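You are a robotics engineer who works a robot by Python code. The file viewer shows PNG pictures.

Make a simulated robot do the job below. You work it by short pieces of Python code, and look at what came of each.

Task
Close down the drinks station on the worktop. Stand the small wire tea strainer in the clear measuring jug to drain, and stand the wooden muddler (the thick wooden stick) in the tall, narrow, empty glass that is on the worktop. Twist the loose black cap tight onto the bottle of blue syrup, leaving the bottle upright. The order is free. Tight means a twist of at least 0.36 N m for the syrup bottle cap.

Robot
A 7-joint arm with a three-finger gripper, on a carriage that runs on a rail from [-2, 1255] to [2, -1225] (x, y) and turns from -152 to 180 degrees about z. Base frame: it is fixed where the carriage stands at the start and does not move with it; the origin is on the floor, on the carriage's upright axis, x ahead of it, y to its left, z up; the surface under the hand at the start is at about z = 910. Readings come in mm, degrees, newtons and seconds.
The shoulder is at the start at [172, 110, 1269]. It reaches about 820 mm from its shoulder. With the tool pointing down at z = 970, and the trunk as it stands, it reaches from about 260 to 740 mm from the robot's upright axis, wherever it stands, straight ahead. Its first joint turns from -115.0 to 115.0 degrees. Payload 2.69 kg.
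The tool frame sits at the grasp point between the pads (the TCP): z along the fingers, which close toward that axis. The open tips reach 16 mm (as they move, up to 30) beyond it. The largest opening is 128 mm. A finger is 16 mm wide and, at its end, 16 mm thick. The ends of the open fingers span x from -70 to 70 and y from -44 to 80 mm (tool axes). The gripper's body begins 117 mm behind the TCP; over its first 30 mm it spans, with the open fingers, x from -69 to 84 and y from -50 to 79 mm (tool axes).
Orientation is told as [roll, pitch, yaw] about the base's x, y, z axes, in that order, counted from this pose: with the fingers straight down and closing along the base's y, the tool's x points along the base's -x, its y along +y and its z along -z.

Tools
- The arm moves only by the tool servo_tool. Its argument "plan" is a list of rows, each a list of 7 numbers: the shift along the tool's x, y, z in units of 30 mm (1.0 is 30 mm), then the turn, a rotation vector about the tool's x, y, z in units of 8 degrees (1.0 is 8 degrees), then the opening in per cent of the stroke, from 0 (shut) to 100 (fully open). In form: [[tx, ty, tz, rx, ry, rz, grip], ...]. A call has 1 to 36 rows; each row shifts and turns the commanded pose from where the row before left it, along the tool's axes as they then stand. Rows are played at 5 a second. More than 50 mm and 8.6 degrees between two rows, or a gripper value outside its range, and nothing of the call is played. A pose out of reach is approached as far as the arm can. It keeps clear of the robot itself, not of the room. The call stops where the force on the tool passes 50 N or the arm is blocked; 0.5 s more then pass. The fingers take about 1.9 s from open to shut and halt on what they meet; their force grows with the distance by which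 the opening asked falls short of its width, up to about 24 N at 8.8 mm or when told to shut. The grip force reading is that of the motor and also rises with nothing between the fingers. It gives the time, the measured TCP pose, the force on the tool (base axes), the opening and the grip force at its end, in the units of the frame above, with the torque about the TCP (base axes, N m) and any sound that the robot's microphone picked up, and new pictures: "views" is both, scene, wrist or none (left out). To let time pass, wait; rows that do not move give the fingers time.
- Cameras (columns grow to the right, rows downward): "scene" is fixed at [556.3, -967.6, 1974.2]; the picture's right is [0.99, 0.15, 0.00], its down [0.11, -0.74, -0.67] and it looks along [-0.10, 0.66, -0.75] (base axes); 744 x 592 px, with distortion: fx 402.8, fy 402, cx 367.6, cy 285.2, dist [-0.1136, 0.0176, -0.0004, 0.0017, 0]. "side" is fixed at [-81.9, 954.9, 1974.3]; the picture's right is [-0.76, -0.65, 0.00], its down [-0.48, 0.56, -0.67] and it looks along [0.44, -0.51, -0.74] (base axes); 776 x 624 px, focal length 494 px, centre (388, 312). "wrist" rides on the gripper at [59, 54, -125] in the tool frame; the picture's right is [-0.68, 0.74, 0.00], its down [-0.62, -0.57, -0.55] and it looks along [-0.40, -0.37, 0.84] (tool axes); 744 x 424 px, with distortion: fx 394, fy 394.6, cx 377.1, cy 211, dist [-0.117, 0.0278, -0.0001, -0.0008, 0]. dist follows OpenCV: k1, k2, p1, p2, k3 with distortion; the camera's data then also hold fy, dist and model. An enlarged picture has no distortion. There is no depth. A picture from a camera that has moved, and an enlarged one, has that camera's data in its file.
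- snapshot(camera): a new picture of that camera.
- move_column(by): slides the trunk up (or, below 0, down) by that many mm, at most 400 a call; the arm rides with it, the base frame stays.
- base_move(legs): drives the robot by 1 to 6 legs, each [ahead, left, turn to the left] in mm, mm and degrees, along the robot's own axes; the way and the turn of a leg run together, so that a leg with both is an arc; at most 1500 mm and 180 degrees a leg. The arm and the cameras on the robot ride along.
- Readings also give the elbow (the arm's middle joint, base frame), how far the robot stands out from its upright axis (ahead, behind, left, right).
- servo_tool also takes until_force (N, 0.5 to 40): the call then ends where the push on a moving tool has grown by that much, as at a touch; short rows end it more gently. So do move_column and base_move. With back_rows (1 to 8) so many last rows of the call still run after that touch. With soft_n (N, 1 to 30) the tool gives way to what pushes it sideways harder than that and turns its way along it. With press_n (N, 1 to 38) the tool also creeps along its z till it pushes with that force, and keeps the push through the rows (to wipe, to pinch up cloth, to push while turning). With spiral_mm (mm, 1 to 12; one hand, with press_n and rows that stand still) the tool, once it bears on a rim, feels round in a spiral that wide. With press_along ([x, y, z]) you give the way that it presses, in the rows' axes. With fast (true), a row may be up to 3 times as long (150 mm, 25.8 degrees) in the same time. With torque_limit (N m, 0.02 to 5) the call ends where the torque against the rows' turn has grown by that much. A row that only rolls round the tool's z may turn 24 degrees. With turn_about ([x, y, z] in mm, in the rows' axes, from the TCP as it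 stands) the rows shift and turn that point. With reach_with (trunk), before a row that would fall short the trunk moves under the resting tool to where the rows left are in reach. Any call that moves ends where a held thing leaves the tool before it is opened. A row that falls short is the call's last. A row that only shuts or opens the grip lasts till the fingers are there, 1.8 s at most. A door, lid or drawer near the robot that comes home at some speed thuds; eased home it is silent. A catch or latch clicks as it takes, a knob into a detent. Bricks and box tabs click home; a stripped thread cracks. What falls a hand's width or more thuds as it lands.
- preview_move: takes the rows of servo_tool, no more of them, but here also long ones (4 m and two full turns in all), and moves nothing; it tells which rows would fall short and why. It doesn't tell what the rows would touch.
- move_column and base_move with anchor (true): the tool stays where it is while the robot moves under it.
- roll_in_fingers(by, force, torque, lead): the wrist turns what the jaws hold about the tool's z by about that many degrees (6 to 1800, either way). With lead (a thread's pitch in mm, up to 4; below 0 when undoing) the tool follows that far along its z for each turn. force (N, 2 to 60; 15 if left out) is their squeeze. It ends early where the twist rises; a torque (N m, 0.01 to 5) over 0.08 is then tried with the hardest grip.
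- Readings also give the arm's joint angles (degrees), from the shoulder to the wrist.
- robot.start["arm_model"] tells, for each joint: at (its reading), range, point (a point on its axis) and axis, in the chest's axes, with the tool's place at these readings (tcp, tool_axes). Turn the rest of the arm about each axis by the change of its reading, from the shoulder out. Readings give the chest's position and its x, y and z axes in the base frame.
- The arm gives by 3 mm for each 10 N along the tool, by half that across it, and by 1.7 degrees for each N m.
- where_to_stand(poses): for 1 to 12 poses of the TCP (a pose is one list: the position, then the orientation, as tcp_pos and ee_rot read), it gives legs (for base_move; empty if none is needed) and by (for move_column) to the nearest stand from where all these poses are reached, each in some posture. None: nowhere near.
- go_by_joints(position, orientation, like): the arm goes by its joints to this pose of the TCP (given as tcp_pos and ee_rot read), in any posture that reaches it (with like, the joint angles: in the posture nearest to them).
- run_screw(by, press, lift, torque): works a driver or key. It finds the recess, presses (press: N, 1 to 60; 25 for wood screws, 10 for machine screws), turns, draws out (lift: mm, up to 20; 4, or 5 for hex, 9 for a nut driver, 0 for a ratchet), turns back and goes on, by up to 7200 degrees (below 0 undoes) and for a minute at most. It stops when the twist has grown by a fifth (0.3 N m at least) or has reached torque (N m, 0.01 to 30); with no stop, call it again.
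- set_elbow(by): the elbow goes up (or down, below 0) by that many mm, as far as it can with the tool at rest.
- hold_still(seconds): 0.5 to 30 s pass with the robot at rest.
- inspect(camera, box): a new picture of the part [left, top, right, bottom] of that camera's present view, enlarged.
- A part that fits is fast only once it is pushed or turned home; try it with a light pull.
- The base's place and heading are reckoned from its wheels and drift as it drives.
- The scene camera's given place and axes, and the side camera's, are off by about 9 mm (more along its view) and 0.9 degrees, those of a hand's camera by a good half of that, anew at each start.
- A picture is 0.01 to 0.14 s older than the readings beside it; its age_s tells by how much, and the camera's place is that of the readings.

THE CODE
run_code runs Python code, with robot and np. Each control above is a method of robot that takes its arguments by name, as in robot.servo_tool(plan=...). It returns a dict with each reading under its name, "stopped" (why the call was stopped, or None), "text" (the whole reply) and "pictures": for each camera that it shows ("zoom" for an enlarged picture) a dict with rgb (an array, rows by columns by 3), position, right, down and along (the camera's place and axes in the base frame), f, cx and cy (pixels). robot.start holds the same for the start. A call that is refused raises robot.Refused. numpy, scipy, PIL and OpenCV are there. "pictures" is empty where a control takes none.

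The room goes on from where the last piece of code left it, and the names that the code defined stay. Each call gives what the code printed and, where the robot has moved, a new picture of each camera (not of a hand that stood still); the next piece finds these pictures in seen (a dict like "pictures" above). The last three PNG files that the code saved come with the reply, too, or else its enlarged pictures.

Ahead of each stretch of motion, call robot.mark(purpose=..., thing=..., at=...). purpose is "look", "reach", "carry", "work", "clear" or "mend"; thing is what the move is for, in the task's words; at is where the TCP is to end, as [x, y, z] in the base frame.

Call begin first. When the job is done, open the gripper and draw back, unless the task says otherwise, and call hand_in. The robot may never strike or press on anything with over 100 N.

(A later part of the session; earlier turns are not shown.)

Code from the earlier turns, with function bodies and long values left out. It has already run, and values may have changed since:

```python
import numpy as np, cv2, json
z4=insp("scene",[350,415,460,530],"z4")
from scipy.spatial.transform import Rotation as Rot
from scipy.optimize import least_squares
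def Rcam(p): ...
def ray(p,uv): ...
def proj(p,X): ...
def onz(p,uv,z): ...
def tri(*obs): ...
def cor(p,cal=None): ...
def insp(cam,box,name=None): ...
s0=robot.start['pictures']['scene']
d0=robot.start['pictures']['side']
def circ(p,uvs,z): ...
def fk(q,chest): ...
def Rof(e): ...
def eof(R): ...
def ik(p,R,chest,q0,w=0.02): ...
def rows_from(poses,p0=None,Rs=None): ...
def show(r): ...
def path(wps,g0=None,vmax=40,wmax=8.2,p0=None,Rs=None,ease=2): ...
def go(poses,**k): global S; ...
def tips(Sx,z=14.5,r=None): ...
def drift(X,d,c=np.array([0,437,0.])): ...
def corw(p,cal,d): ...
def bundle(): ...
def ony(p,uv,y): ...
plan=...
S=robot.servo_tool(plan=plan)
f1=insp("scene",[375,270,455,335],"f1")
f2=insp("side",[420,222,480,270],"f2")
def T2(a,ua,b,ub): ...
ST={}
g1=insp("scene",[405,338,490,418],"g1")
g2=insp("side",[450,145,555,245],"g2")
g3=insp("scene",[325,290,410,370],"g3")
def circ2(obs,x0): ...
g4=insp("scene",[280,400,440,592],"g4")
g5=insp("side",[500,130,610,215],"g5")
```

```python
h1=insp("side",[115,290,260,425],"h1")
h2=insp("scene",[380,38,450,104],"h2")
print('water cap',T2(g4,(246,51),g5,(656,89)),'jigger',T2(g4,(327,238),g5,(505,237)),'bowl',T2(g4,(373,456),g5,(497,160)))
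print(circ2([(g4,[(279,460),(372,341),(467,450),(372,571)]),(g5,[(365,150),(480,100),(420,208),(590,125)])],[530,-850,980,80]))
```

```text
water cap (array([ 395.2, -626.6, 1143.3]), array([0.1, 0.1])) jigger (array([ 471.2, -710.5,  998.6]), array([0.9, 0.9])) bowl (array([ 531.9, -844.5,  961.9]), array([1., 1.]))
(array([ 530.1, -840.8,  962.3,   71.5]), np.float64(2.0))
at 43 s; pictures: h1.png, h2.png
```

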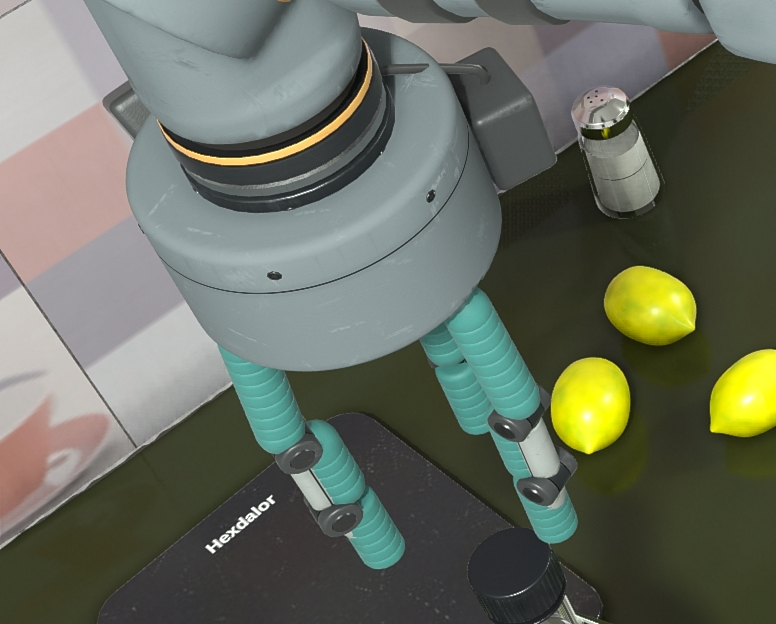

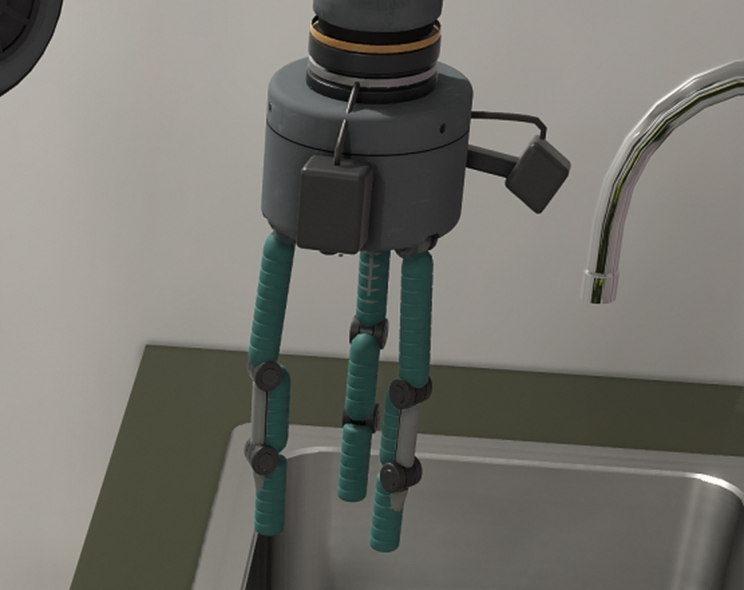

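```python
def grip_sph(r):
    o=[]
    for a in (90,-30,210):
        e=np.array([np.cos(np.radians(a)),np.sin(np.radians(a)),0]);t=np.array([-e[1],e[0],0]);Z=np.array([0,0,1.])
        for z in np.arange(22,-52,-3): o.append([*(e*r+Z*z),8])
        for b in np.radians(np.arange(0,360,45)): o.append([*(e*(r+5.5*np.cos(b))+t*5.5*np.sin(b)+Z*27),2.5])
        for z in np.arange(-8,-52,-3): o.append([*(e*(r+6)+Z*z),6])
        for z in (-8.5,-51.5):
            for s in (-5,0,5): o.append([*(e*(r+6)+t*s+Z*z),8])
        for s in np.linspace(0,1,20): o.append([*(e*((r+6)*(1-s)+36*s)+Z*(-51.5-70*s)),8.5])
    for b in np.radians(np.arange(0,360,10)):
        for z in np.arange(-130,-185,-10): o.append([45*np.cos(b),45*np.sin(b),z,8])
    for z in (-140,-160): o.append([-52,25,z,20])
    o.append([63,57,-135,22])
    return np.array(o)
def clear(sph,p,R,c,r0,z0,r1,z1):
    W=sph[:,:3]@R.T+p;q=np.c_[np.linalg.norm(W[:,:2]-c,axis=1),W[:,2]]
    a=np.array([r0,z0]);b=np.array([r1,z1]);t=np.clip((q-a)@(b-a)/((b-a)@(b-a)),0,1)
    d=np.linalg.norm(q-a-t[:,None]*(b-a),axis=1)-sph[:,3]-1;i=d.argmin();return d[i],sph[i]
def Rhor(head,pitch,roll=0):
    h=np.radians(head);p=np.radians(pitch)
    z=np.array([np.cos(h)*np.cos(p),np.sin(h)*np.cos(p),-np.sin(p)]);x=np.array([np.cos(h)*np.sin(p),np.sin(h)*np.sin(p),np.cos(p)])
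    return np.c_[x,np.cross(z,x),z]@Rot.from_euler('z',roll,degrees=True).as_matrix()
def str_sph(d,zh=24,y0=5):
    o=[]
    for s in np.arange(0,106,4):
        for w in (-7.5,7.5): o.append([d-s,y0+w,zh,1])
    for b in np.radians(np.arange(0,360,12)):
        o.append([d-141.5+35*np.cos(b),y0+35*np.sin(b),zh,1])
        for g in np.radians(np.arange(10,91,12)):
            rr=33*np.cos(g)**.75;o.append([d-141.5+rr*np.cos(b),y0+rr*np.sin(b),zh+35*np.sin(g)**.75,1])
    for w in (-5,5): o.append([d-187.5,y0+w,zh,1])
    return np.array(o)
JC=np.array([684.7,-420.]);JUG=(JC,48,913.5,58,1056)
for d in (36,42,48):
    for drop in (0,5,10,15):
        best=None
        for al in range(5,40,2):
            for u0 in range(-44,10,3):
                R=Rhor(0,al);tip=np.array([d-187.5,5,24]);p=np.array([JC[0]+u0,JC[1],914.5+drop])-R@tip
                a,sp=clear(grip_sph(24),p,R,*JUG);b,_=clear(str_sph(d),p,R,*JUG)
                W=str_sph(d)@R.T+p
                if (np.linalg.norm(W[W[:,2]<1056][:,:2]-JC,axis=1)>58).any():continue
                m=min(a,b)
                if best is None or m>best[0]: best=(round(m,1),round(a,1),round(b,1),al,u0,sp)
        print(d,drop,best)
GC=np.array([451.5,-325.7]);GL=(GC,28.5,922.6,31,1059)
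def mud_sph(d,zh=20,y0=6.5):
    s=np.arange(5,197,4);return np.c_[d-s,np.full(len(s),y0),np.full(len(s),zh),np.interp(s,[0,10,48,100,166,190,202],[8.5,11.5,10.3,8.8,10.6,14,14])]
for d in (30,35):
    for drop in (0,5,10):
        best=None
        for al in range(-4,15,1):
            for u0 in range(-14,14,2):
                R=Rhor(0,al);tip=np.array([d-202,6.5,20]);p=np.array([GC[0]+u0,GC[1],922.6+drop+12*abs(np.sin(np.radians(al)))])-R@tip
                a,sp=clear(grip_sph(27.5),p,R,*GL);b,_=clear(mud_sph(d),p,R,*GL)
                m=min(a,b)
                if best is None or m>best[0]: best=(round(m,1),round(a,1),round(b,1),al,u0,sp)
        print('mud',d,drop,best)
```

```text
Traceback (most recent call last):
  File "code28", line 43, in <module>
    W=str_sph(d)@R.T+p
      ~~~~~~~~~~^~~~
ValueError: matmul: Input operand 1 has a mismatch in its core dimension 0, with gufunc signature (n?,k),(k,m?)->(n?,m?) (size 3 is different from 4)
at 43 s; pictures: none, as the robot has not moved
```

```python
G24=grip_sph(24);G27=grip_sph(27.5)
for d in (36,42,48):
    SS=str_sph(d)
    for drop in (0,5,10,15):
        best=None
        for al in range(5,40,2):
            for u0 in range(-44,10,3):
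                R=Rhor(0,al);tip=np.array([d-187.5,5,24]);p=np.array([JC[0]+u0,JC[1],914.5+drop])-R@tip
                a,sp=clear(G24,p,R,*JUG);b,_=clear(SS,p,R,*JUG)
                W=SS[:,:3]@R.T+p
                if (np.linalg.norm(W[W[:,2]<1056][:,:2]-JC,axis=1)>58).any():continue
                m=min(a,b)
                if best is None or m>best[0]: best=(round(m,1),round(a,1),round(b,1),al,u0,sp)
        print(d,drop,*best)
GC=np.array([451.5,-325.7]);GL=(GC,28.5,922.6,31,1059)
def mud_sph(d,zh=20,y0=6.5):
    s=np.arange(5,197,4);return np.c_[d-s,np.full(len(s),y0),np.full(len(s),zh),np.interp(s,[0,10,48,100,166,190,202],[8.5,11.5,10.3,8.8,10.6,14,14])]
for d in (30,35):
    for drop in (0,5,10):
        best=None
        for al in range(-4,15,1):
            for u0 in range(-14,14,2):
                R=Rhor(0,al);tip=np.array([d-202,6.5,20]);p=np.array([GC[0]+u0,GC[1],922.6+drop+12*abs(np.sin(np.radians(al)))])-R@tip
                a,sp=clear(G27,p,R,*GL);b,_=clear(mud_sph(d),p,R,*GL)
                m=min(a,b)
                if best is None or m>best[0]: best=(round(m,1),round(a,1),round(b,1),al,u0,sp)
        print('mud',d,drop,*best)
```

```text
36 0 1.6 1.6 8.1 27 -26 [-27.1 -15.6 -66.2   8.5]
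36 5 5.2 5.2 10.7 29 -35 [-26.5 -15.3 -58.9   8.5]
36 10 8.1 8.1 12.0 27 -32 [-28.5 -10.7 -51.5   8. ]
36 15 10.7 11.1 10.7 21 -14 [-3.9 27.9 27.   2.5]
42 0 -2.6 -2.6 3.1 27 -20 [ 15.5 -13.4  27.    2.5]
42 5 1.3 1.3 7.8 27 -23 [-27.1 -15.6 -66.2   8.5]
42 10 5.0 5.0 12.4 29 -32 [-26.5 -15.3 -58.9   8.5]
42 15 8.0 8.0 13.5 27 -29 [ 0.  29.5 27.   2.5]
48 0 -5.3 -5.3 -1.9 35 -41 [-27.1 -15.6 -66.2   8.5]
48 5 -2.8 -2.8 2.4 27 -17 [16.  -9.2 27.   2.5]
48 10 1.1 1.1 7.3 27 -20 [-27.1 -15.6 -66.2   8.5]
48 15 4.8 4.8 11.7 31 -35 [-26.5 -15.3 -58.9   8.5]
mud 30 0 2.9 2.9 3.1 -3 -10 [-23.8 -13.8  13.    8. ]
mud 30 5 7.3 7.7 7.3 -3 -6 [-23.8 -13.8  10.    8. ]
mud 30 10 9.4 9.4 9.7 -4 -2 [-31.5 -12.4  -8.5   8. ]
mud 35 0 -0.9 -0.9 0.1 3 -14 [-23.8 -13.8   4.    8. ]
mud 35 5 2.9 2.9 3.3 -3 -10 [-23.8 -13.8  13.    8. ]
mud 35 10 7.6 7.6 7.7 -4 -4 [-23.8 -13.8  10.    8. ]
at 43 s; pictures: none, as the robot has not moved
```

```python
Rs_g=Rhor(-85,102)   # tool x along the handle, toward its end
print(Rs_g,eof(Rs_g))
ax=(ST['rim']-ST['end']);ax/=np.linalg.norm(ax)
hp=np.array([590.7,-197,912])+41*ax
Ps_g=hp-Rs_g@np.array([0,5,23]);print(hp,Ps_g)
def jugpose(head,al=27,u0=-27,drop=5,d=41):
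    R=Rhor(head,al);h=np.radians(head)
    return np.array([JC[0]+u0*np.cos(h),JC[1]+u0*np.sin(h),914.5+drop])-R@np.array([d-187.5,5,23]),R
def glasspose(head,al=-2,u0=-7,drop=4,d=30):
    R=Rhor(head,al);h=np.radians(head)
    return np.array([GC[0]+u0*np.cos(h),GC[1]+u0*np.sin(h),923+drop])-R@np.array([d-202,6.5,20]),R
Rm_g=Rhor(-86.6,90);Pm_g=np.array([606.5,-717,922])-Rm_g@np.array([0,6.5,20])
for by in (-380,-480,-580):
  for hj,hg in ((-30,-60),(-50,-45)):
    print('== base',by,hj,hg);ch=np.array([0,by,1289.]);q=np.array([-45,10,35,80,-20,70,-40.])
    pj,Rj=jugpose(hj);pg,Rg=glasspose(hg)
    for n,p,R in [('sg',Ps_g,Rs_g),('jup',pj+[0,0,160],Rj),('j',pj,Rj),('mg',Pm_g,Rm_g),('gup',pg+[0,0,160],Rg),('g',pg,Rg)]:
        q,er=ik(p,R,ch,q);J=fk(q,ch)[2];print(n,p,q,round(er,1),'elb',J[3],'wr',J[5])
```

```text
[[ 0.1 -1.  -0. ]
 [-1.  -0.1  0.2]
 [-0.2  0.  -1. ]] [  0. -12.  95.]
[ 587.2 -157.4  921.9] [ 592.6 -161.7  944.4]
== base -380 -30 -60
sg [ 592.6 -161.7  944.4] [ -33.9   23.7   60.    89.9   14.2   36.2 -114.5] 0.0 elb [ 452.5 -245.7 1402.2] wr [ 597.6 -219.6 1218.3]
jup [ 703.7 -425.2 1220.5] [-112.   119.7   58.6   55.   -81.6   23.6 -100.7] 0.1 elb [ 262.1 -270.  1408.8] wr [ 487.7 -300.5 1347.7]
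j [ 703.7 -425.2 1060.5] [-112.   119.7   79.1   50.3 -123.6   25.8  -57.1] 0.1 elb [ 287.2 -273.3 1308.6] wr [ 487.7 -300.5 1187.7]
mg [ 613.  -716.6  942. ] [   3.1   36.5   82.3   33.7 -158.8  -75.4   68.1] 0.1 elb [ 439.5 -573.  1292.7] wr [ 612.7 -716.5 1222. ]
gup [ 440.6 -293.9 1258.2] [  70.  -135.    66.1   35.4 -164.  -164.   172. ] 90.3 elb [ 230.8 -276.8 1373.4] wr [ 330.5  -63.6 1361.3]
g [ 440.6 -293.9 1098.2] [  70.2 -135.    99.1    2.  -164.  -164.   172. ] 90.4 elb [ 231.7 -276.3 1208.8] wr [ 332.1  -63.3 1198.1]
== base -380 -50 -45
sg [ 592.6 -161.7  944.4] [ -33.9   23.7   60.    89.9   14.2   36.2 -114.5] 0.0 elb [ 452.5 -245.7 1402.2] wr [ 597.6 -219.6 1218.3]
jup [ 700.8 -431.4 1220.5] [ -76.5   78.2   47.5   78.8 -101.3   48.6  -77.5] 0.1 elb [ 331.8 -234.3 1457.2] wr [ 540.4 -240.3 1347.7]
j [ 700.8 -431.4 1060.5] [ -82.    84.    71.8   68.8 -117.7   50.3  -56.9] 0.0 elb [ 365.3 -234.3 1345.3] wr [ 540.3 -240.3 1187.6]
mg [ 613.  -716.6  942. ] [   7.3   31.3   79.1   41.  -160.6  -70.3   67.4] 0.1 elb [ 441.4 -579.8 1308.7] wr [ 612.7 -716.5 1222. ]
gup [ 432.8 -297.8 1258.2] [  67.4 -135.    64.5   38.3 -164.  -164.   172. ] 98.4 elb [ 225.  -271.3 1380.8] wr [ 314.6  -54.  1363.4]
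g [ 432.8 -297.8 1098.2] [  67.9 -135.    99.8    2.  -164.  -164.   172. ] 98.9 elb [ 227.  -270.3 1205.7] wr [ 318.7  -53.5 1192.5]
== base -480 -30 -60
sg [ 592.6 -161.7  944.4] [-33.2   9.9  64.   78.9   9.7  40.5 -98.6] 0.0 elb [ 442.8 -286.2 1383.2] wr [ 597.6 -219.7 1218.3]
jup [ 703.7 -425.2 1220.5] [-103.2   99.9   51.7   69.7  -98.8   34.   -82. ] 0.1 elb [ 270.9 -313.  1439.3] wr [ 487.7 -300.5 1347.7]
j [ 703.7 -425.2 1060.5] [-111.9  107.9   78.1   52.8 -115.1   36.1  -64. ] 0.0 elb [ 289.  -314.4 1313.8] wr [ 487.6 -300.5 1187.6]
mg [ 613.  -716.6  942. ] [ -25.9   62.4   81.2   36.1  -20.6   73.7 -150.5] 0.1 elb [ 433.5 -583.7 1298. ] wr [ 612.8 -716.5 1222. ]
gup [ 440.6 -293.9 1258.2] [-101.6   56.4   51.9  100.5 -119.7  122.5  -69.3] 0.0 elb [ 202.7 -150.4 1438.7] wr [ 300.7  -51.6 1248.5]
g [ 440.6 -293.9 1098.2] [ -99.7   54.    79.9   85.3 -115.1  118.1  -54.2] 0.0 elb [ 235.3 -118.6 1304.8] wr [ 300.6  -51.6 1088.4]
== base -480 -50 -45
sg [ 592.6 -161.7  944.4] [-33.2   9.9  64.   78.9   9.7  40.5 -98.6] 0.0 elb [ 442.8 -286.2 1383.2] wr [ 597.6 -219.7 1218.3]
jup [ 700.8 -431.4 1220.5] [ -34.2   10.8   36.8  101.3 -101.7   69.9  -67.2] 0.0 elb [ 373.7 -312.4 1497.9] wr [ 540.4 -240.3 1347.6]
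j [ 700.8 -431.4 1060.5] [ -32.8    8.9   61.5   98.6 -114.4   69.7  -41.5] 0.0 elb [ 438.  -285.7 1395. ] wr [ 540.3 -240.3 1187.6]
mg [ 613.  -716.6  942. ] [  10.4   17.3   64.7   75.9  -11.9   45.8 -132.9] 0.0 elb [ 457.8 -635.5 1379.9] wr [ 612.9 -716.6 1222. ]
gup [ 432.8 -297.8 1258.2] [-32.4 -49.5  43.8 126.2 -95.4 121.2 -49.6] 0.0 elb [ 224.3 -174.  1472. ] wr [ 234.8 -100.  1248.4]
g [ 432.8 -297.8 1098.2] [-30.4 -52.2  76.2 108.5 -87.1 108.3 -31. ] 0.0 elb [ 232.8 -115.8 1323.6] wr [ 234.8 -100.  1088.4]
== base -580 -30 -60
sg [ 592.6 -161.7  944.4] [-36.2   3.2  73.8  54.5   0.   54.7 -86. ] 0.0 elb [ 426.  -331.4 1335.2] wr [ 597.5 -219.7 1218.3]
jup [ 703.7 -425.2 1220.5] [ -15.2  -25.6   34.3  106.7 -104.5   67.5  -63.3] 0.0 elb [ 355.9 -414.3 1506.6] wr [ 487.6 -300.5 1347.6]
j [ 703.7 -425.2 1060.5] [ -11.1  -31.2   60.5  102.2 -117.4   69.4  -38.4] 0.0 elb [ 411.7 -369.7 1399.8] wr [ 487.6 -300.5 1187.6]
mg [ 613.  -716.6  942. ] [  30.8  -23.1   60.5   87.1   -9.7   37.6 -110.7] 0.1 elb [ 459.7 -696.  1400. ] wr [ 612.9 -716.5 1222. ]
gup [ 440.6 -293.9 1258.2] [ -54.7  -14.8   57.2   86.3 -120.3  151.   -92.9] 0.1 elb [ 242.1 -207.9 1414.9] wr [ 300.6  -51.7 1248.5]
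g [ 440.6 -293.9 1098.2] [ -52.8  -17.3   85.2   67.  -108.7  140.9  -76.8] 0.0 elb [ 253.2 -183.  1278.2] wr [ 300.6  -51.6 1088.4]
== base -580 -50 -45
sg [ 592.6 -161.7  944.4] [-36.2   3.2  73.8  54.5   0.   54.7 -86. ] 0.0 elb [ 426.  -331.4 1335.2] wr [ 597.5 -219.7 1218.3]
jup [ 700.8 -431.4 1220.5] [-40.2   6.7  45.2  83.6 -95.1  81.3 -79.4] 0.0 elb [ 370.6 -352.6 1466.4] wr [ 540.3 -240.3 1347.6]
j [ 700.8 -431.4 1060.5] [ -39.3    5.5   67.4   80.6 -101.1   75.7  -57. ] 0.0 elb [ 413.1 -325.6 1366.7] wr [ 540.3 -240.3 1187.6]
mg [ 613.  -716.6  942. ] [  -6.6   27.9   61.1   85.5  -10.    38.8 -124.7] 0.0 elb [ 465.9 -659.4 1397.2] wr [ 612.9 -716.6 1222. ]
gup [ 432.8 -297.8 1258.2] [ -59.5  -15.    48.7  109.6 -108.8  128.3  -65.1] 0.0 elb [ 203.3 -214.4 1452.1] wr [ 234.8 -100.  1248.5]
g [ 432.8 -297.8 1098.2] [ -59.7  -14.7   78.1   93.4 -101.1  118.5  -47.5] 0.0 elb [ 216.3 -166.7 1313.7] wr [ 234.8 -100.  1088.4]
at 43 s; pictures: none, as the robot has not moved
```

```python
robot.mark(purpose="reach",thing="small wire tea strainer",at=[593,-162,944])
S=robot.base_move(legs=[[0,-957,0]]);show(S)
S3=dict(S)
c=proj(cor(s0),np.array(S['tcp_pos']));i1=insp("scene",[c[0]-45,c[1]-40,c[0]+45,c[1]+35],"i1")
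c=proj(cor(d0),np.array(S['tcp_pos']));i2=insp("side",[c[0]-36,c[1]-32,c[0]+36,c[1]+26],"i2")
print(proj(cor(i1),tips(S,28.5)),proj(cor(i2),tips(S,28.5)))
```

```text
{'stopped': None, 't': 48.3, 'tcp_pos': [481.5, -137.1, 1261.6], 'ee_rot': [0.3, 0.3, -130.0], 'ft_force': [0.0, 0.0, 0.3], 'ft_torque': [0.0, -0.01, 0.02], 'gripper_width': 57.5, 'grasp_force': 0.1, 'joint angles': [-56.6, 20.4, 30.7, 62.5, -33.0, 104.6, 133.3], 'elbow': [291.7, -275.2, 1518.5], 'trunk travel left (down, up)': [-906.0, 84.0], 'robot x, y, heading': [2.4, -512.7, -0.0], 'chest position': [0.8, -511.2, 1289.3]}
[[441.2 440.9]
 [399.3 321.4]
 [265.6 400.1]] [[334.1 375.5]
 [279.1 503.1]
 [520.8 479.1]]
at 48 s; pictures: scene, wrist, side, i1.png, i2.png
```

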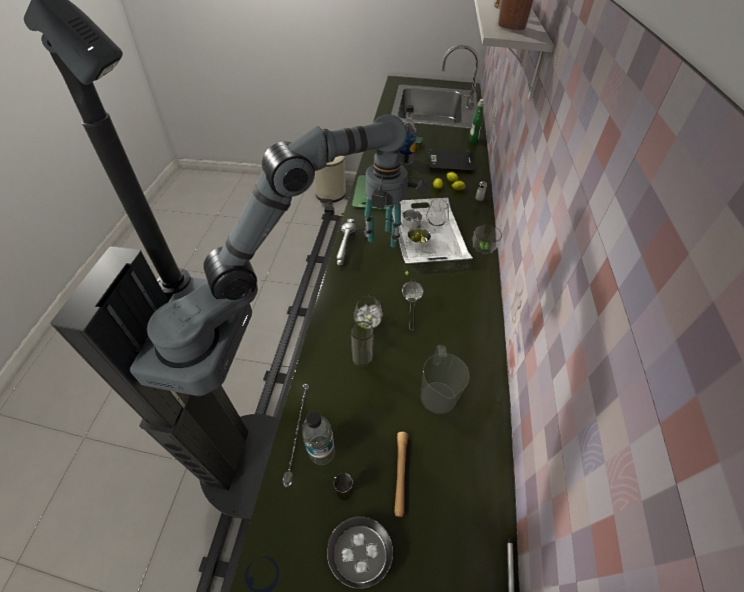

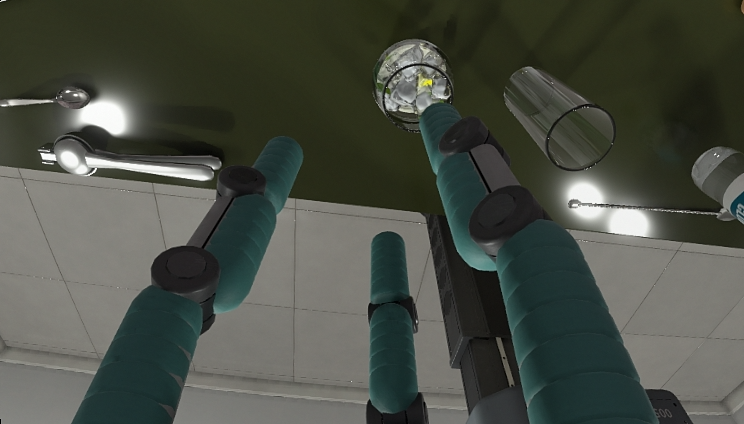

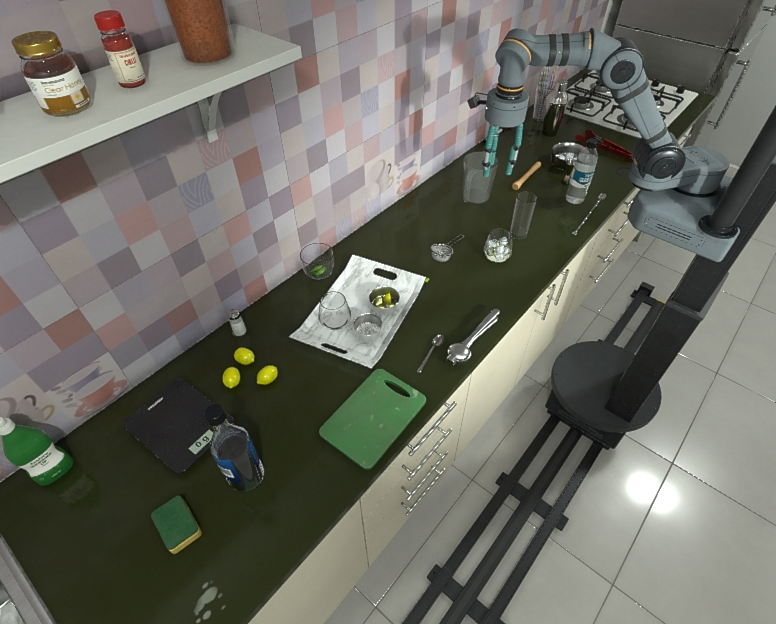

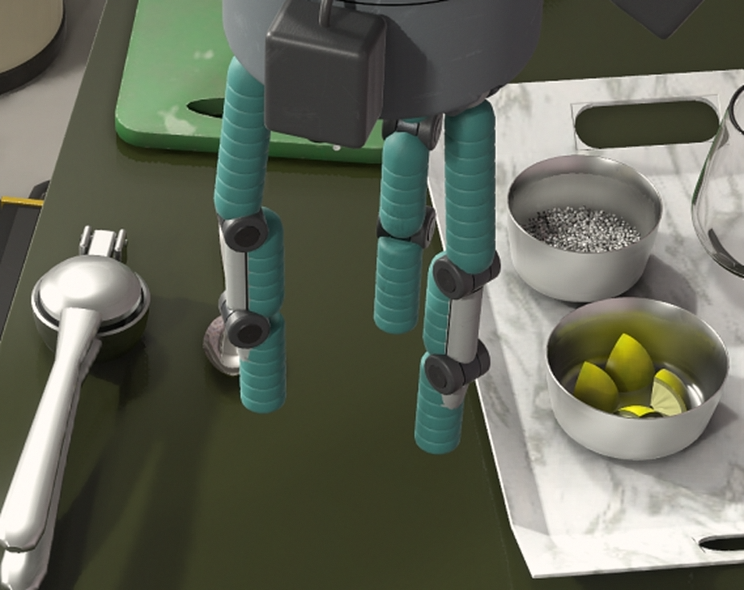

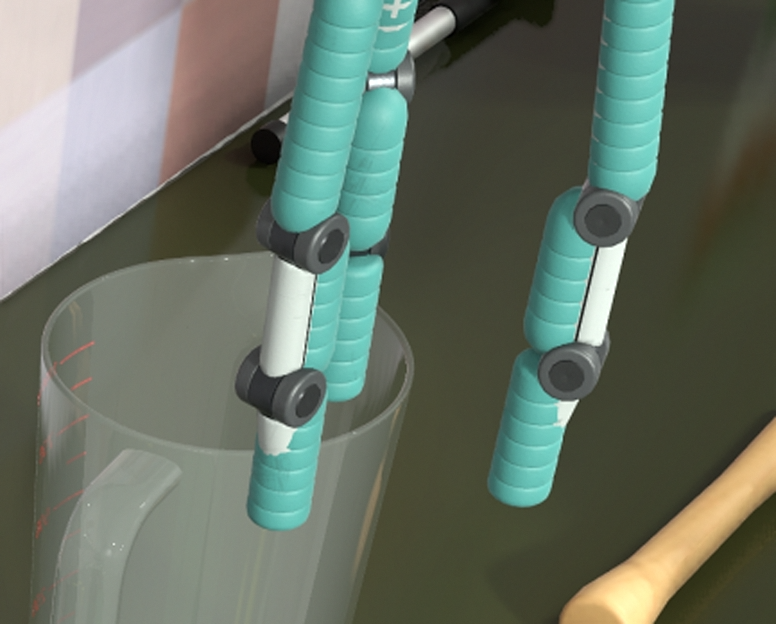

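```python
T=tips(S,28.5)
for i,(ua,ub) in enumerate([((438,440),(335,386)),((396,321),(277.5,514)),((263,399),(519,490))]):
    X,e=T2(i1,ua,i2,ub);print(X-T[i],e)
OFF=np.array([-1,1.5,-1.5])
pre=Ps_g-OFF+[0,0,32]
p0=np.array(S['tcp_pos'])
def mid(s,yaw,tilt): return (p0+(pre-p0)*s,Rot.from_rotvec(np.radians(tilt)*np.array([np.cos(np.radians(5)),np.sin(np.radians(5)),0])).as_matrix()@Rof((0,0,yaw)),45-7*s)
print(eof(mid(1,95,12)[1]))
ps=path([mid(1/3,-55,4),mid(2/3,20,8),(pre,Rs_g,38)],g0=45,wmax=8.4)
print(len(ps),robot.preview_move(plan=rows_from(ps))['text'])
```

```text
[-1.4  1.7 -1.5] [0.2 0.2]
[-1.1  2.  -1.7] [0.1 0.1]
[-1.1  2.1 -1.6] [0. 0.]
[ -0. -12.  95.]
29 every row is in reach
at 48 s; pictures: scene, wrist, side
```

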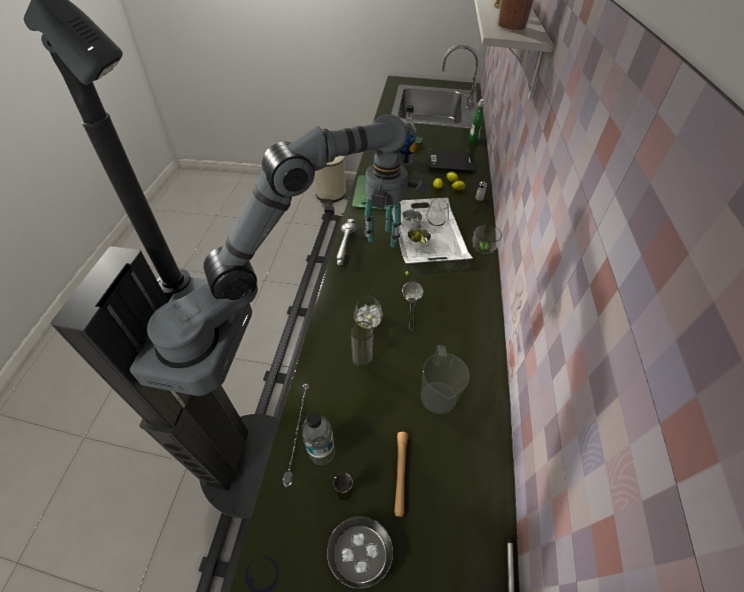

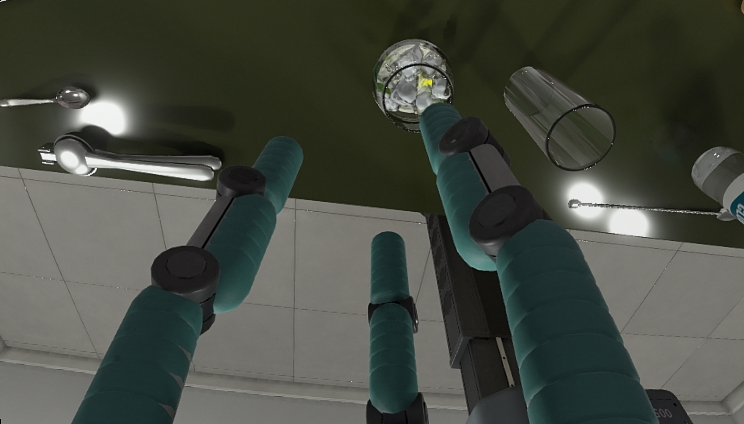

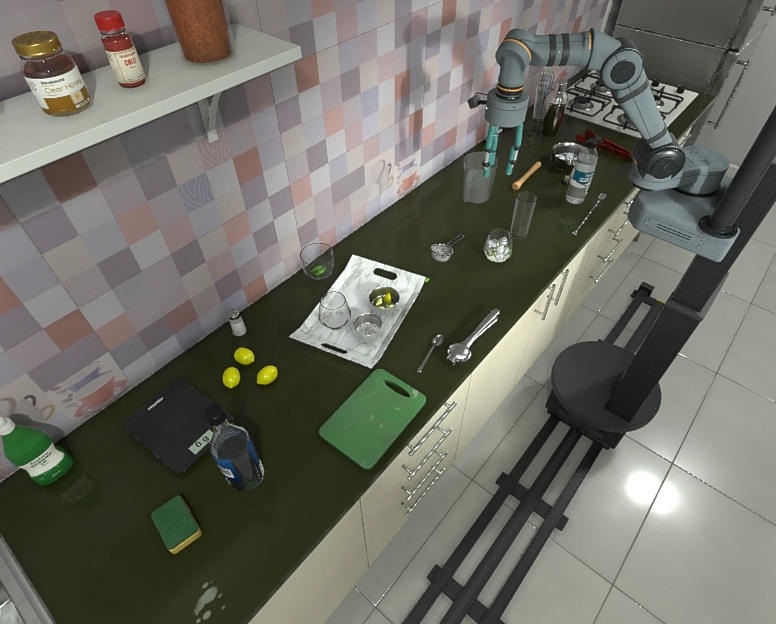

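```python
OFF=np.array([-1.2,1.9,0])
pre=hp-Rs_g@np.array([0,7,23])-OFF+[0,0,30]
def mid(s,yaw,tilt): return (p0+(pre-p0)*s,Rot.from_rotvec(np.radians(tilt)*np.array([np.cos(np.radians(5)),np.sin(np.radians(5)),0])).as_matrix()@Rof((0,0,yaw)),45-12*s)
ps=path([mid(1/3,-55,4),mid(2/3,20,8),(pre,Rs_g,33)],g0=45,wmax=8.4)
go(ps)
def look(cam,X,w,name,h=None):
    base={'scene':s0,'side':d0}[cam];c=proj(cor(base),np.array(X));h=h or w*0.8
    return insp(cam,[c[0]-w/2,c[1]-h/2,c[0]+w/2,c[1]+h/2],name)
j1=look('scene',hp+[0,0,20],60,'j1');j2=look('side',hp+[0,0,20],52,'j2');j3=insp("wrist",[230,70,530,300],"j3")
print(proj(cor(j1),tips(S,28.5)+OFF),proj(cor(j2),tips(S,28.5)+OFF))
```

```text
{'stopped': None, 't': 54.7, 'tcp_pos': [594.6, -163.8, 975.3], 'ee_rot': [-0.2, -12.1, 94.9], 'ft_force': [0.3, 0.1, 0.3], 'ft_torque': [-0.01, 0.0, -0.01], 'gripper_width': 42.1, 'grasp_force': 0.0, 'joint angles': [-19.6, -11.7, 62.2, 74.2, 5.2, 45.7, -88.4], 'elbow': [440.0, -319.5, 1393.6], "joints allow a turn about the tool's z of": [270.0, -90.0], 'trunk travel left (down, up)': [-906.0, 84.0], 'robot x, y, heading': [2.4, -513.0, -0.0], 'chest position': [0.2, -512.1, 1290.4]}
[[291.9 282.9]
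 [458.3 380.8]
 [459.7 206.8]] [[490.8 340.4]
 [373.5 231. ]
 [264.9 307.4]]
at 55 s; pictures: scene, wrist, side, j1.png, j2.png, j3.png
```

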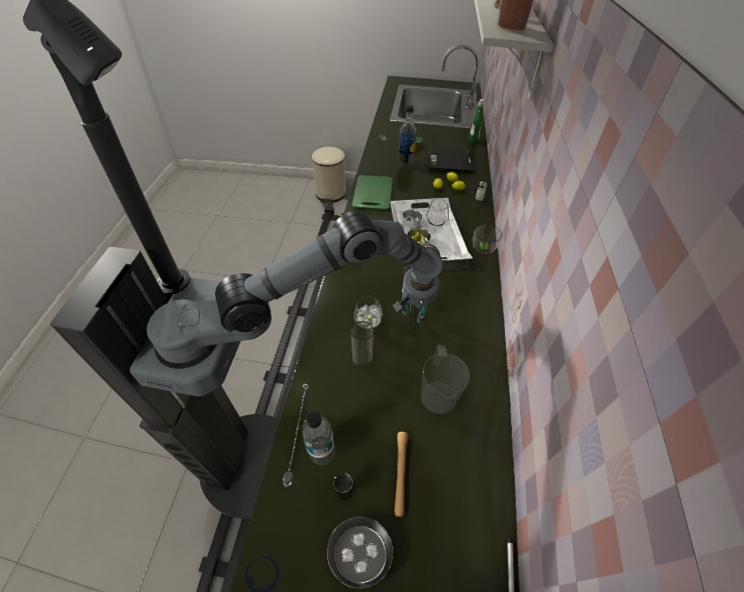

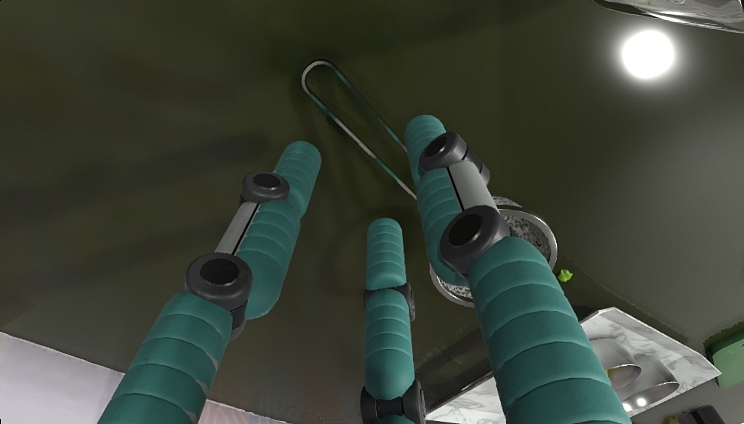

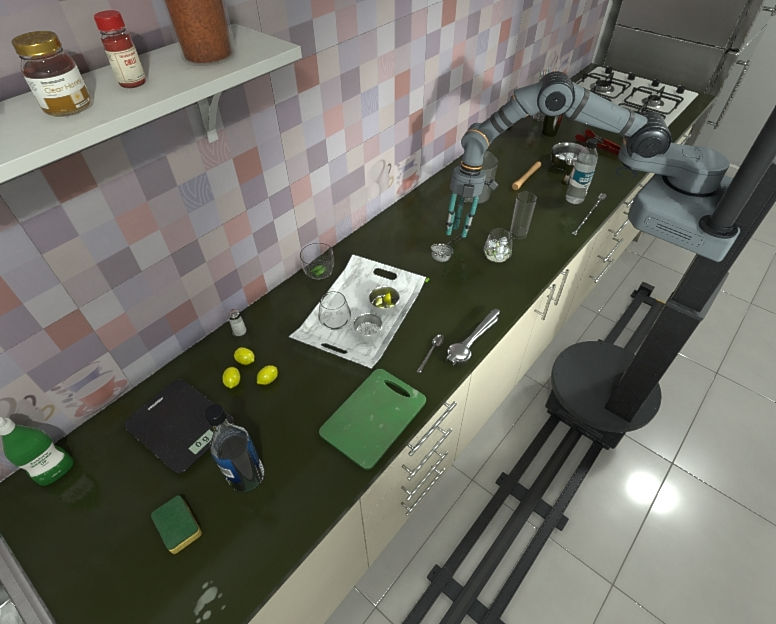

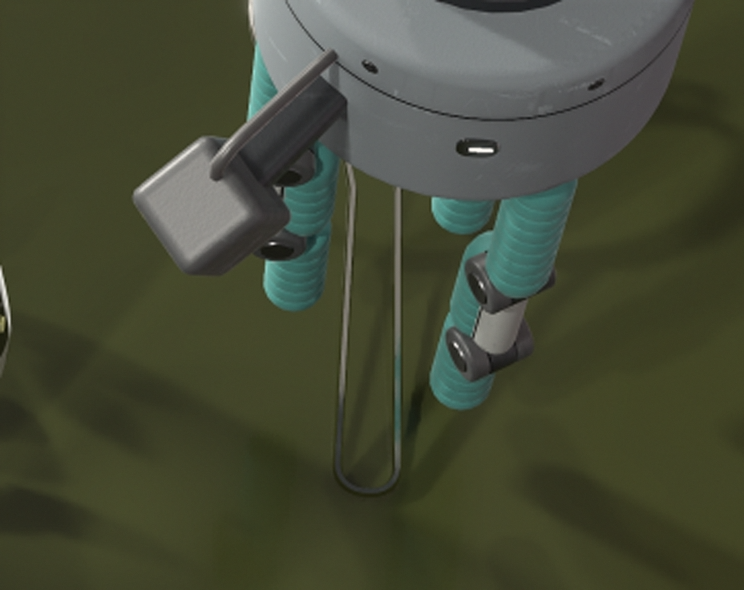

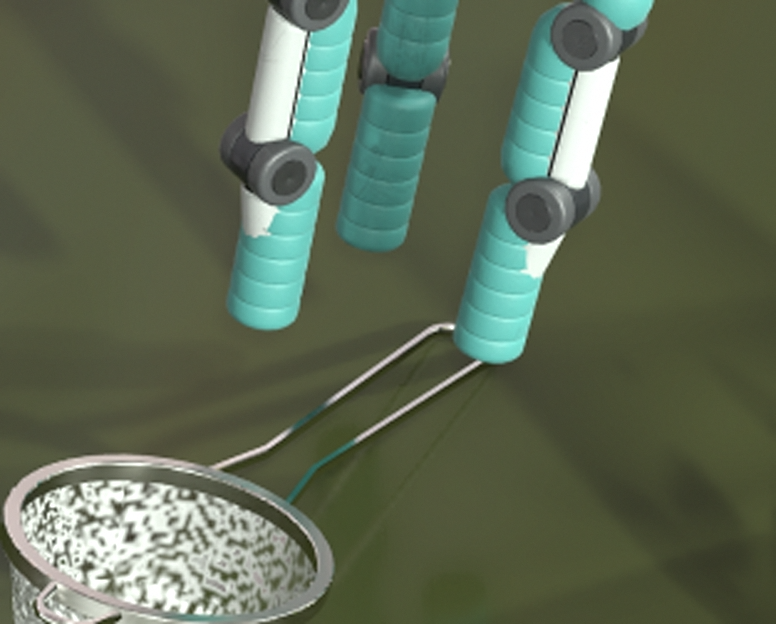

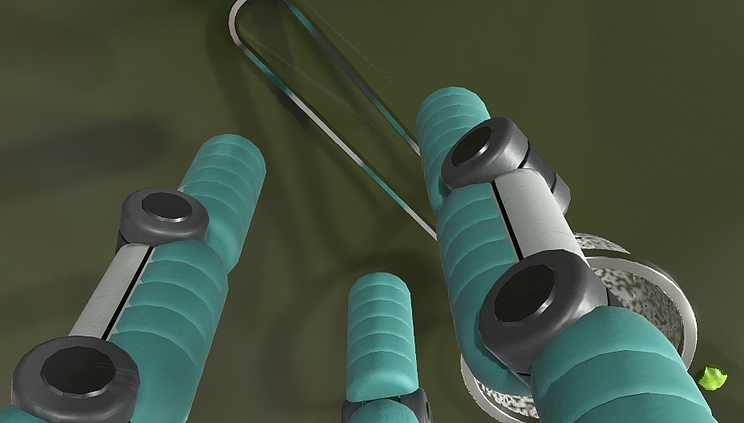

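```python
T=tips(S,28.5)
for i,(ua,ub) in enumerate([((294,283),(489,343)),((461,382),(371,231)),((462,208),(263,309))]):
    X,e=T2(j1,ua,j2,ub);print(X,X-T[i],e)
OFF=np.array([-0.6,1.9,0])
p=np.array(S['tcp_pos']);R=Rof(S['ee_rot'])
dz=np.cumsum([4,5,5,5,4,2,1.5,1,1,1,1,1])
go([(p+[-0.0,-0.5*min(1,z/15),-z],R,30) for z in dz],until_force=3)
j1=look('scene',hp+[0,0,10],60,'j1');j2=look('side',hp+[0,0,10],52,'j2');j3=insp("wrist",[230,40,530,270],"j3")
```

```text
[ 564.5 -158.1  946.8] [-0.7  2.2 -0.6] [0.2 0.2]
[ 610.4 -179.3  941.9] [-0.4  1.8 -0.3] [0. 0.]
[ 606.  -130.2  952.2] [-0.6  1.9 -0.6] [0.1 0.1]
{'stopped': "stopped in row 11: the force on the tool changed by as much as was asked; the commanded pose now lies on the row's line, as far along as the tool got", 't': 57.5, 'tcp_pos': [596.3, -164.2, 945.6], 'ee_rot': [-0.2, -12.1, 94.9], 'ft_force': [-0.6, 0.3, -0.1], 'ft_torque': [0.0, 0.03, 0.05], 'gripper_width': 38.1, 'grasp_force': 0.0, 'joint angles': [-19.5, -11.7, 66.4, 72.5, 6.9, 42.9, -88.9], 'elbow': [445.8, -317.4, 1370.9], "joints allow a turn about the tool's z of": [270.0, -90.0], 'trunk travel left (down, up)': [-907.0, 83.0], 'robot x, y, heading': [2.4, -513.0, -0.0], 'chest position': [0.2, -512.0, 1290.4], 'stopped in row 11': "the force on the tool changed by as much as was asked; the commanded pose now lies on the row's line, as far along as the tool got"}
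at 57 s; pictures: scene, wrist, side, j1.png, j2.png, j3.png
```

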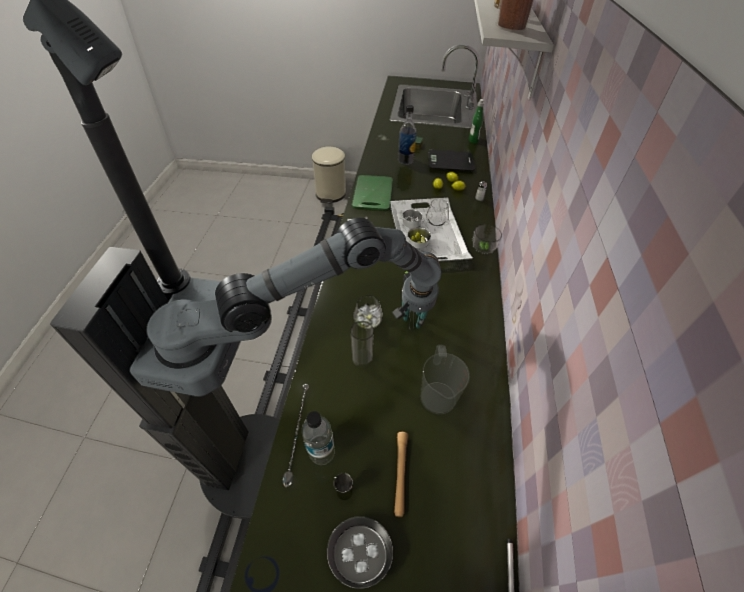

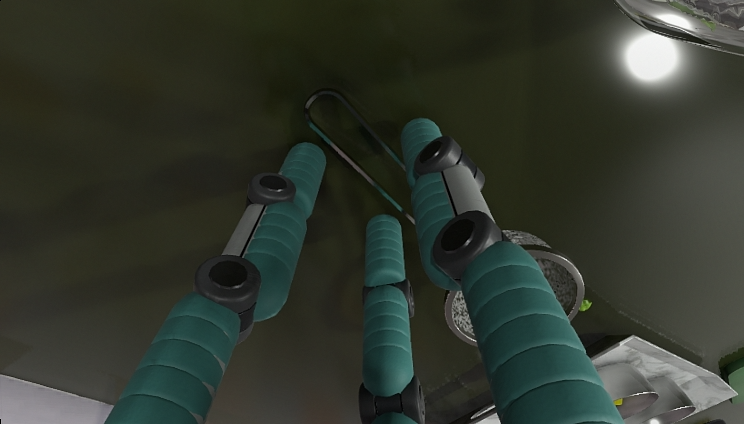

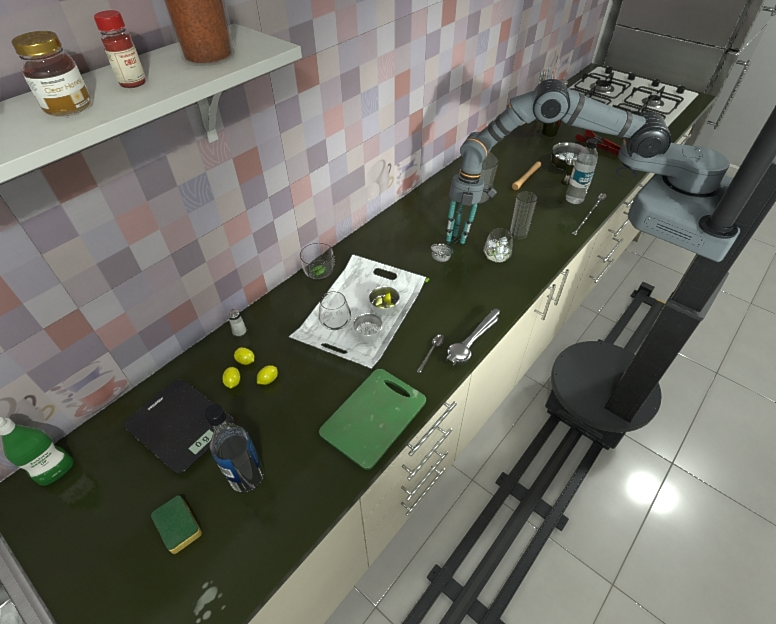

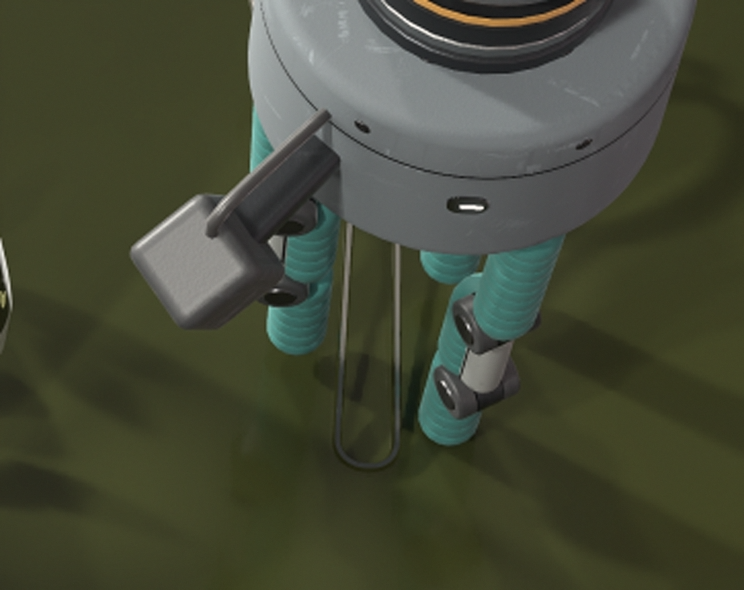

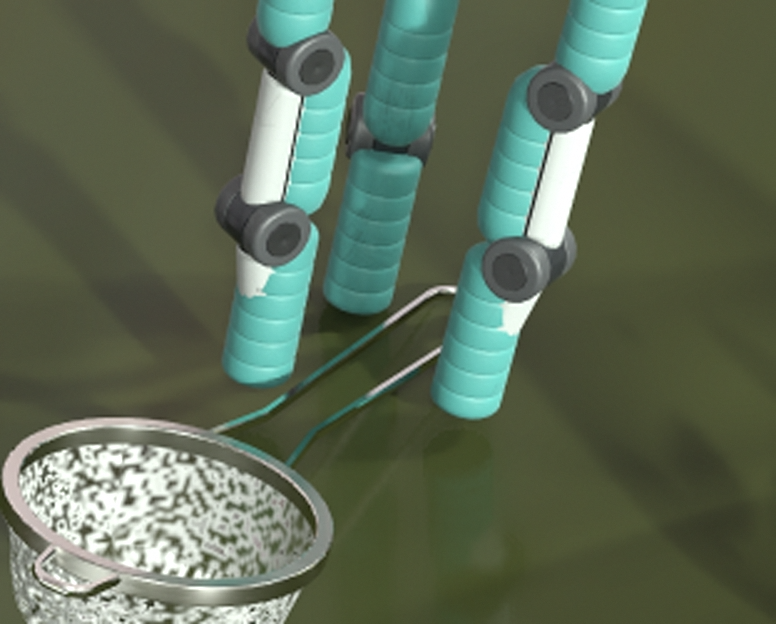

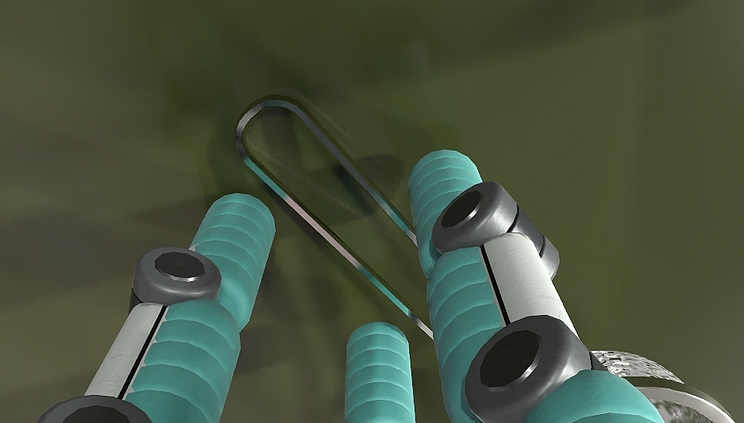

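```python
S=robot.servo_tool(plan=[[0,1.2/30,0,0,0,0,26],[0,1.3/30,0.7/30,0,0,0,22],[0,0,0,0,0,0,12]]);show(S)
j1=look('scene',hp+[0,0,10],60,'j1');j2=look('side',hp+[0,20,10],60,'j2');j3=insp("wrist",[230,40,530,270],"j3")
```

```text
{'stopped': None, 't': 58.6, 'tcp_pos': [591.9, -163.0, 943.2], 'ee_rot': [-0.1, -12.0, 94.9], 'ft_force': [0.7, 0.2, 0.3], 'ft_torque': [0.06, 0.0, -0.03], 'gripper_width': 28.7, 'grasp_force': 21.5, 'joint angles': [-19.6, -12.0, 66.3, 73.2, 7.3, 42.2, -88.6], 'elbow': [446.0, -312.1, 1371.8], "joints allow a turn about the tool's z of": [270.0, -90.0], 'trunk travel left (down, up)': [-907.0, 83.0], 'robot x, y, heading': [2.4, -513.0, -0.0], 'chest position': [0.4, -511.9, 1290.4]}
at 59 s; pictures: scene, wrist, side, j1.png, j2.png, j3.png
```

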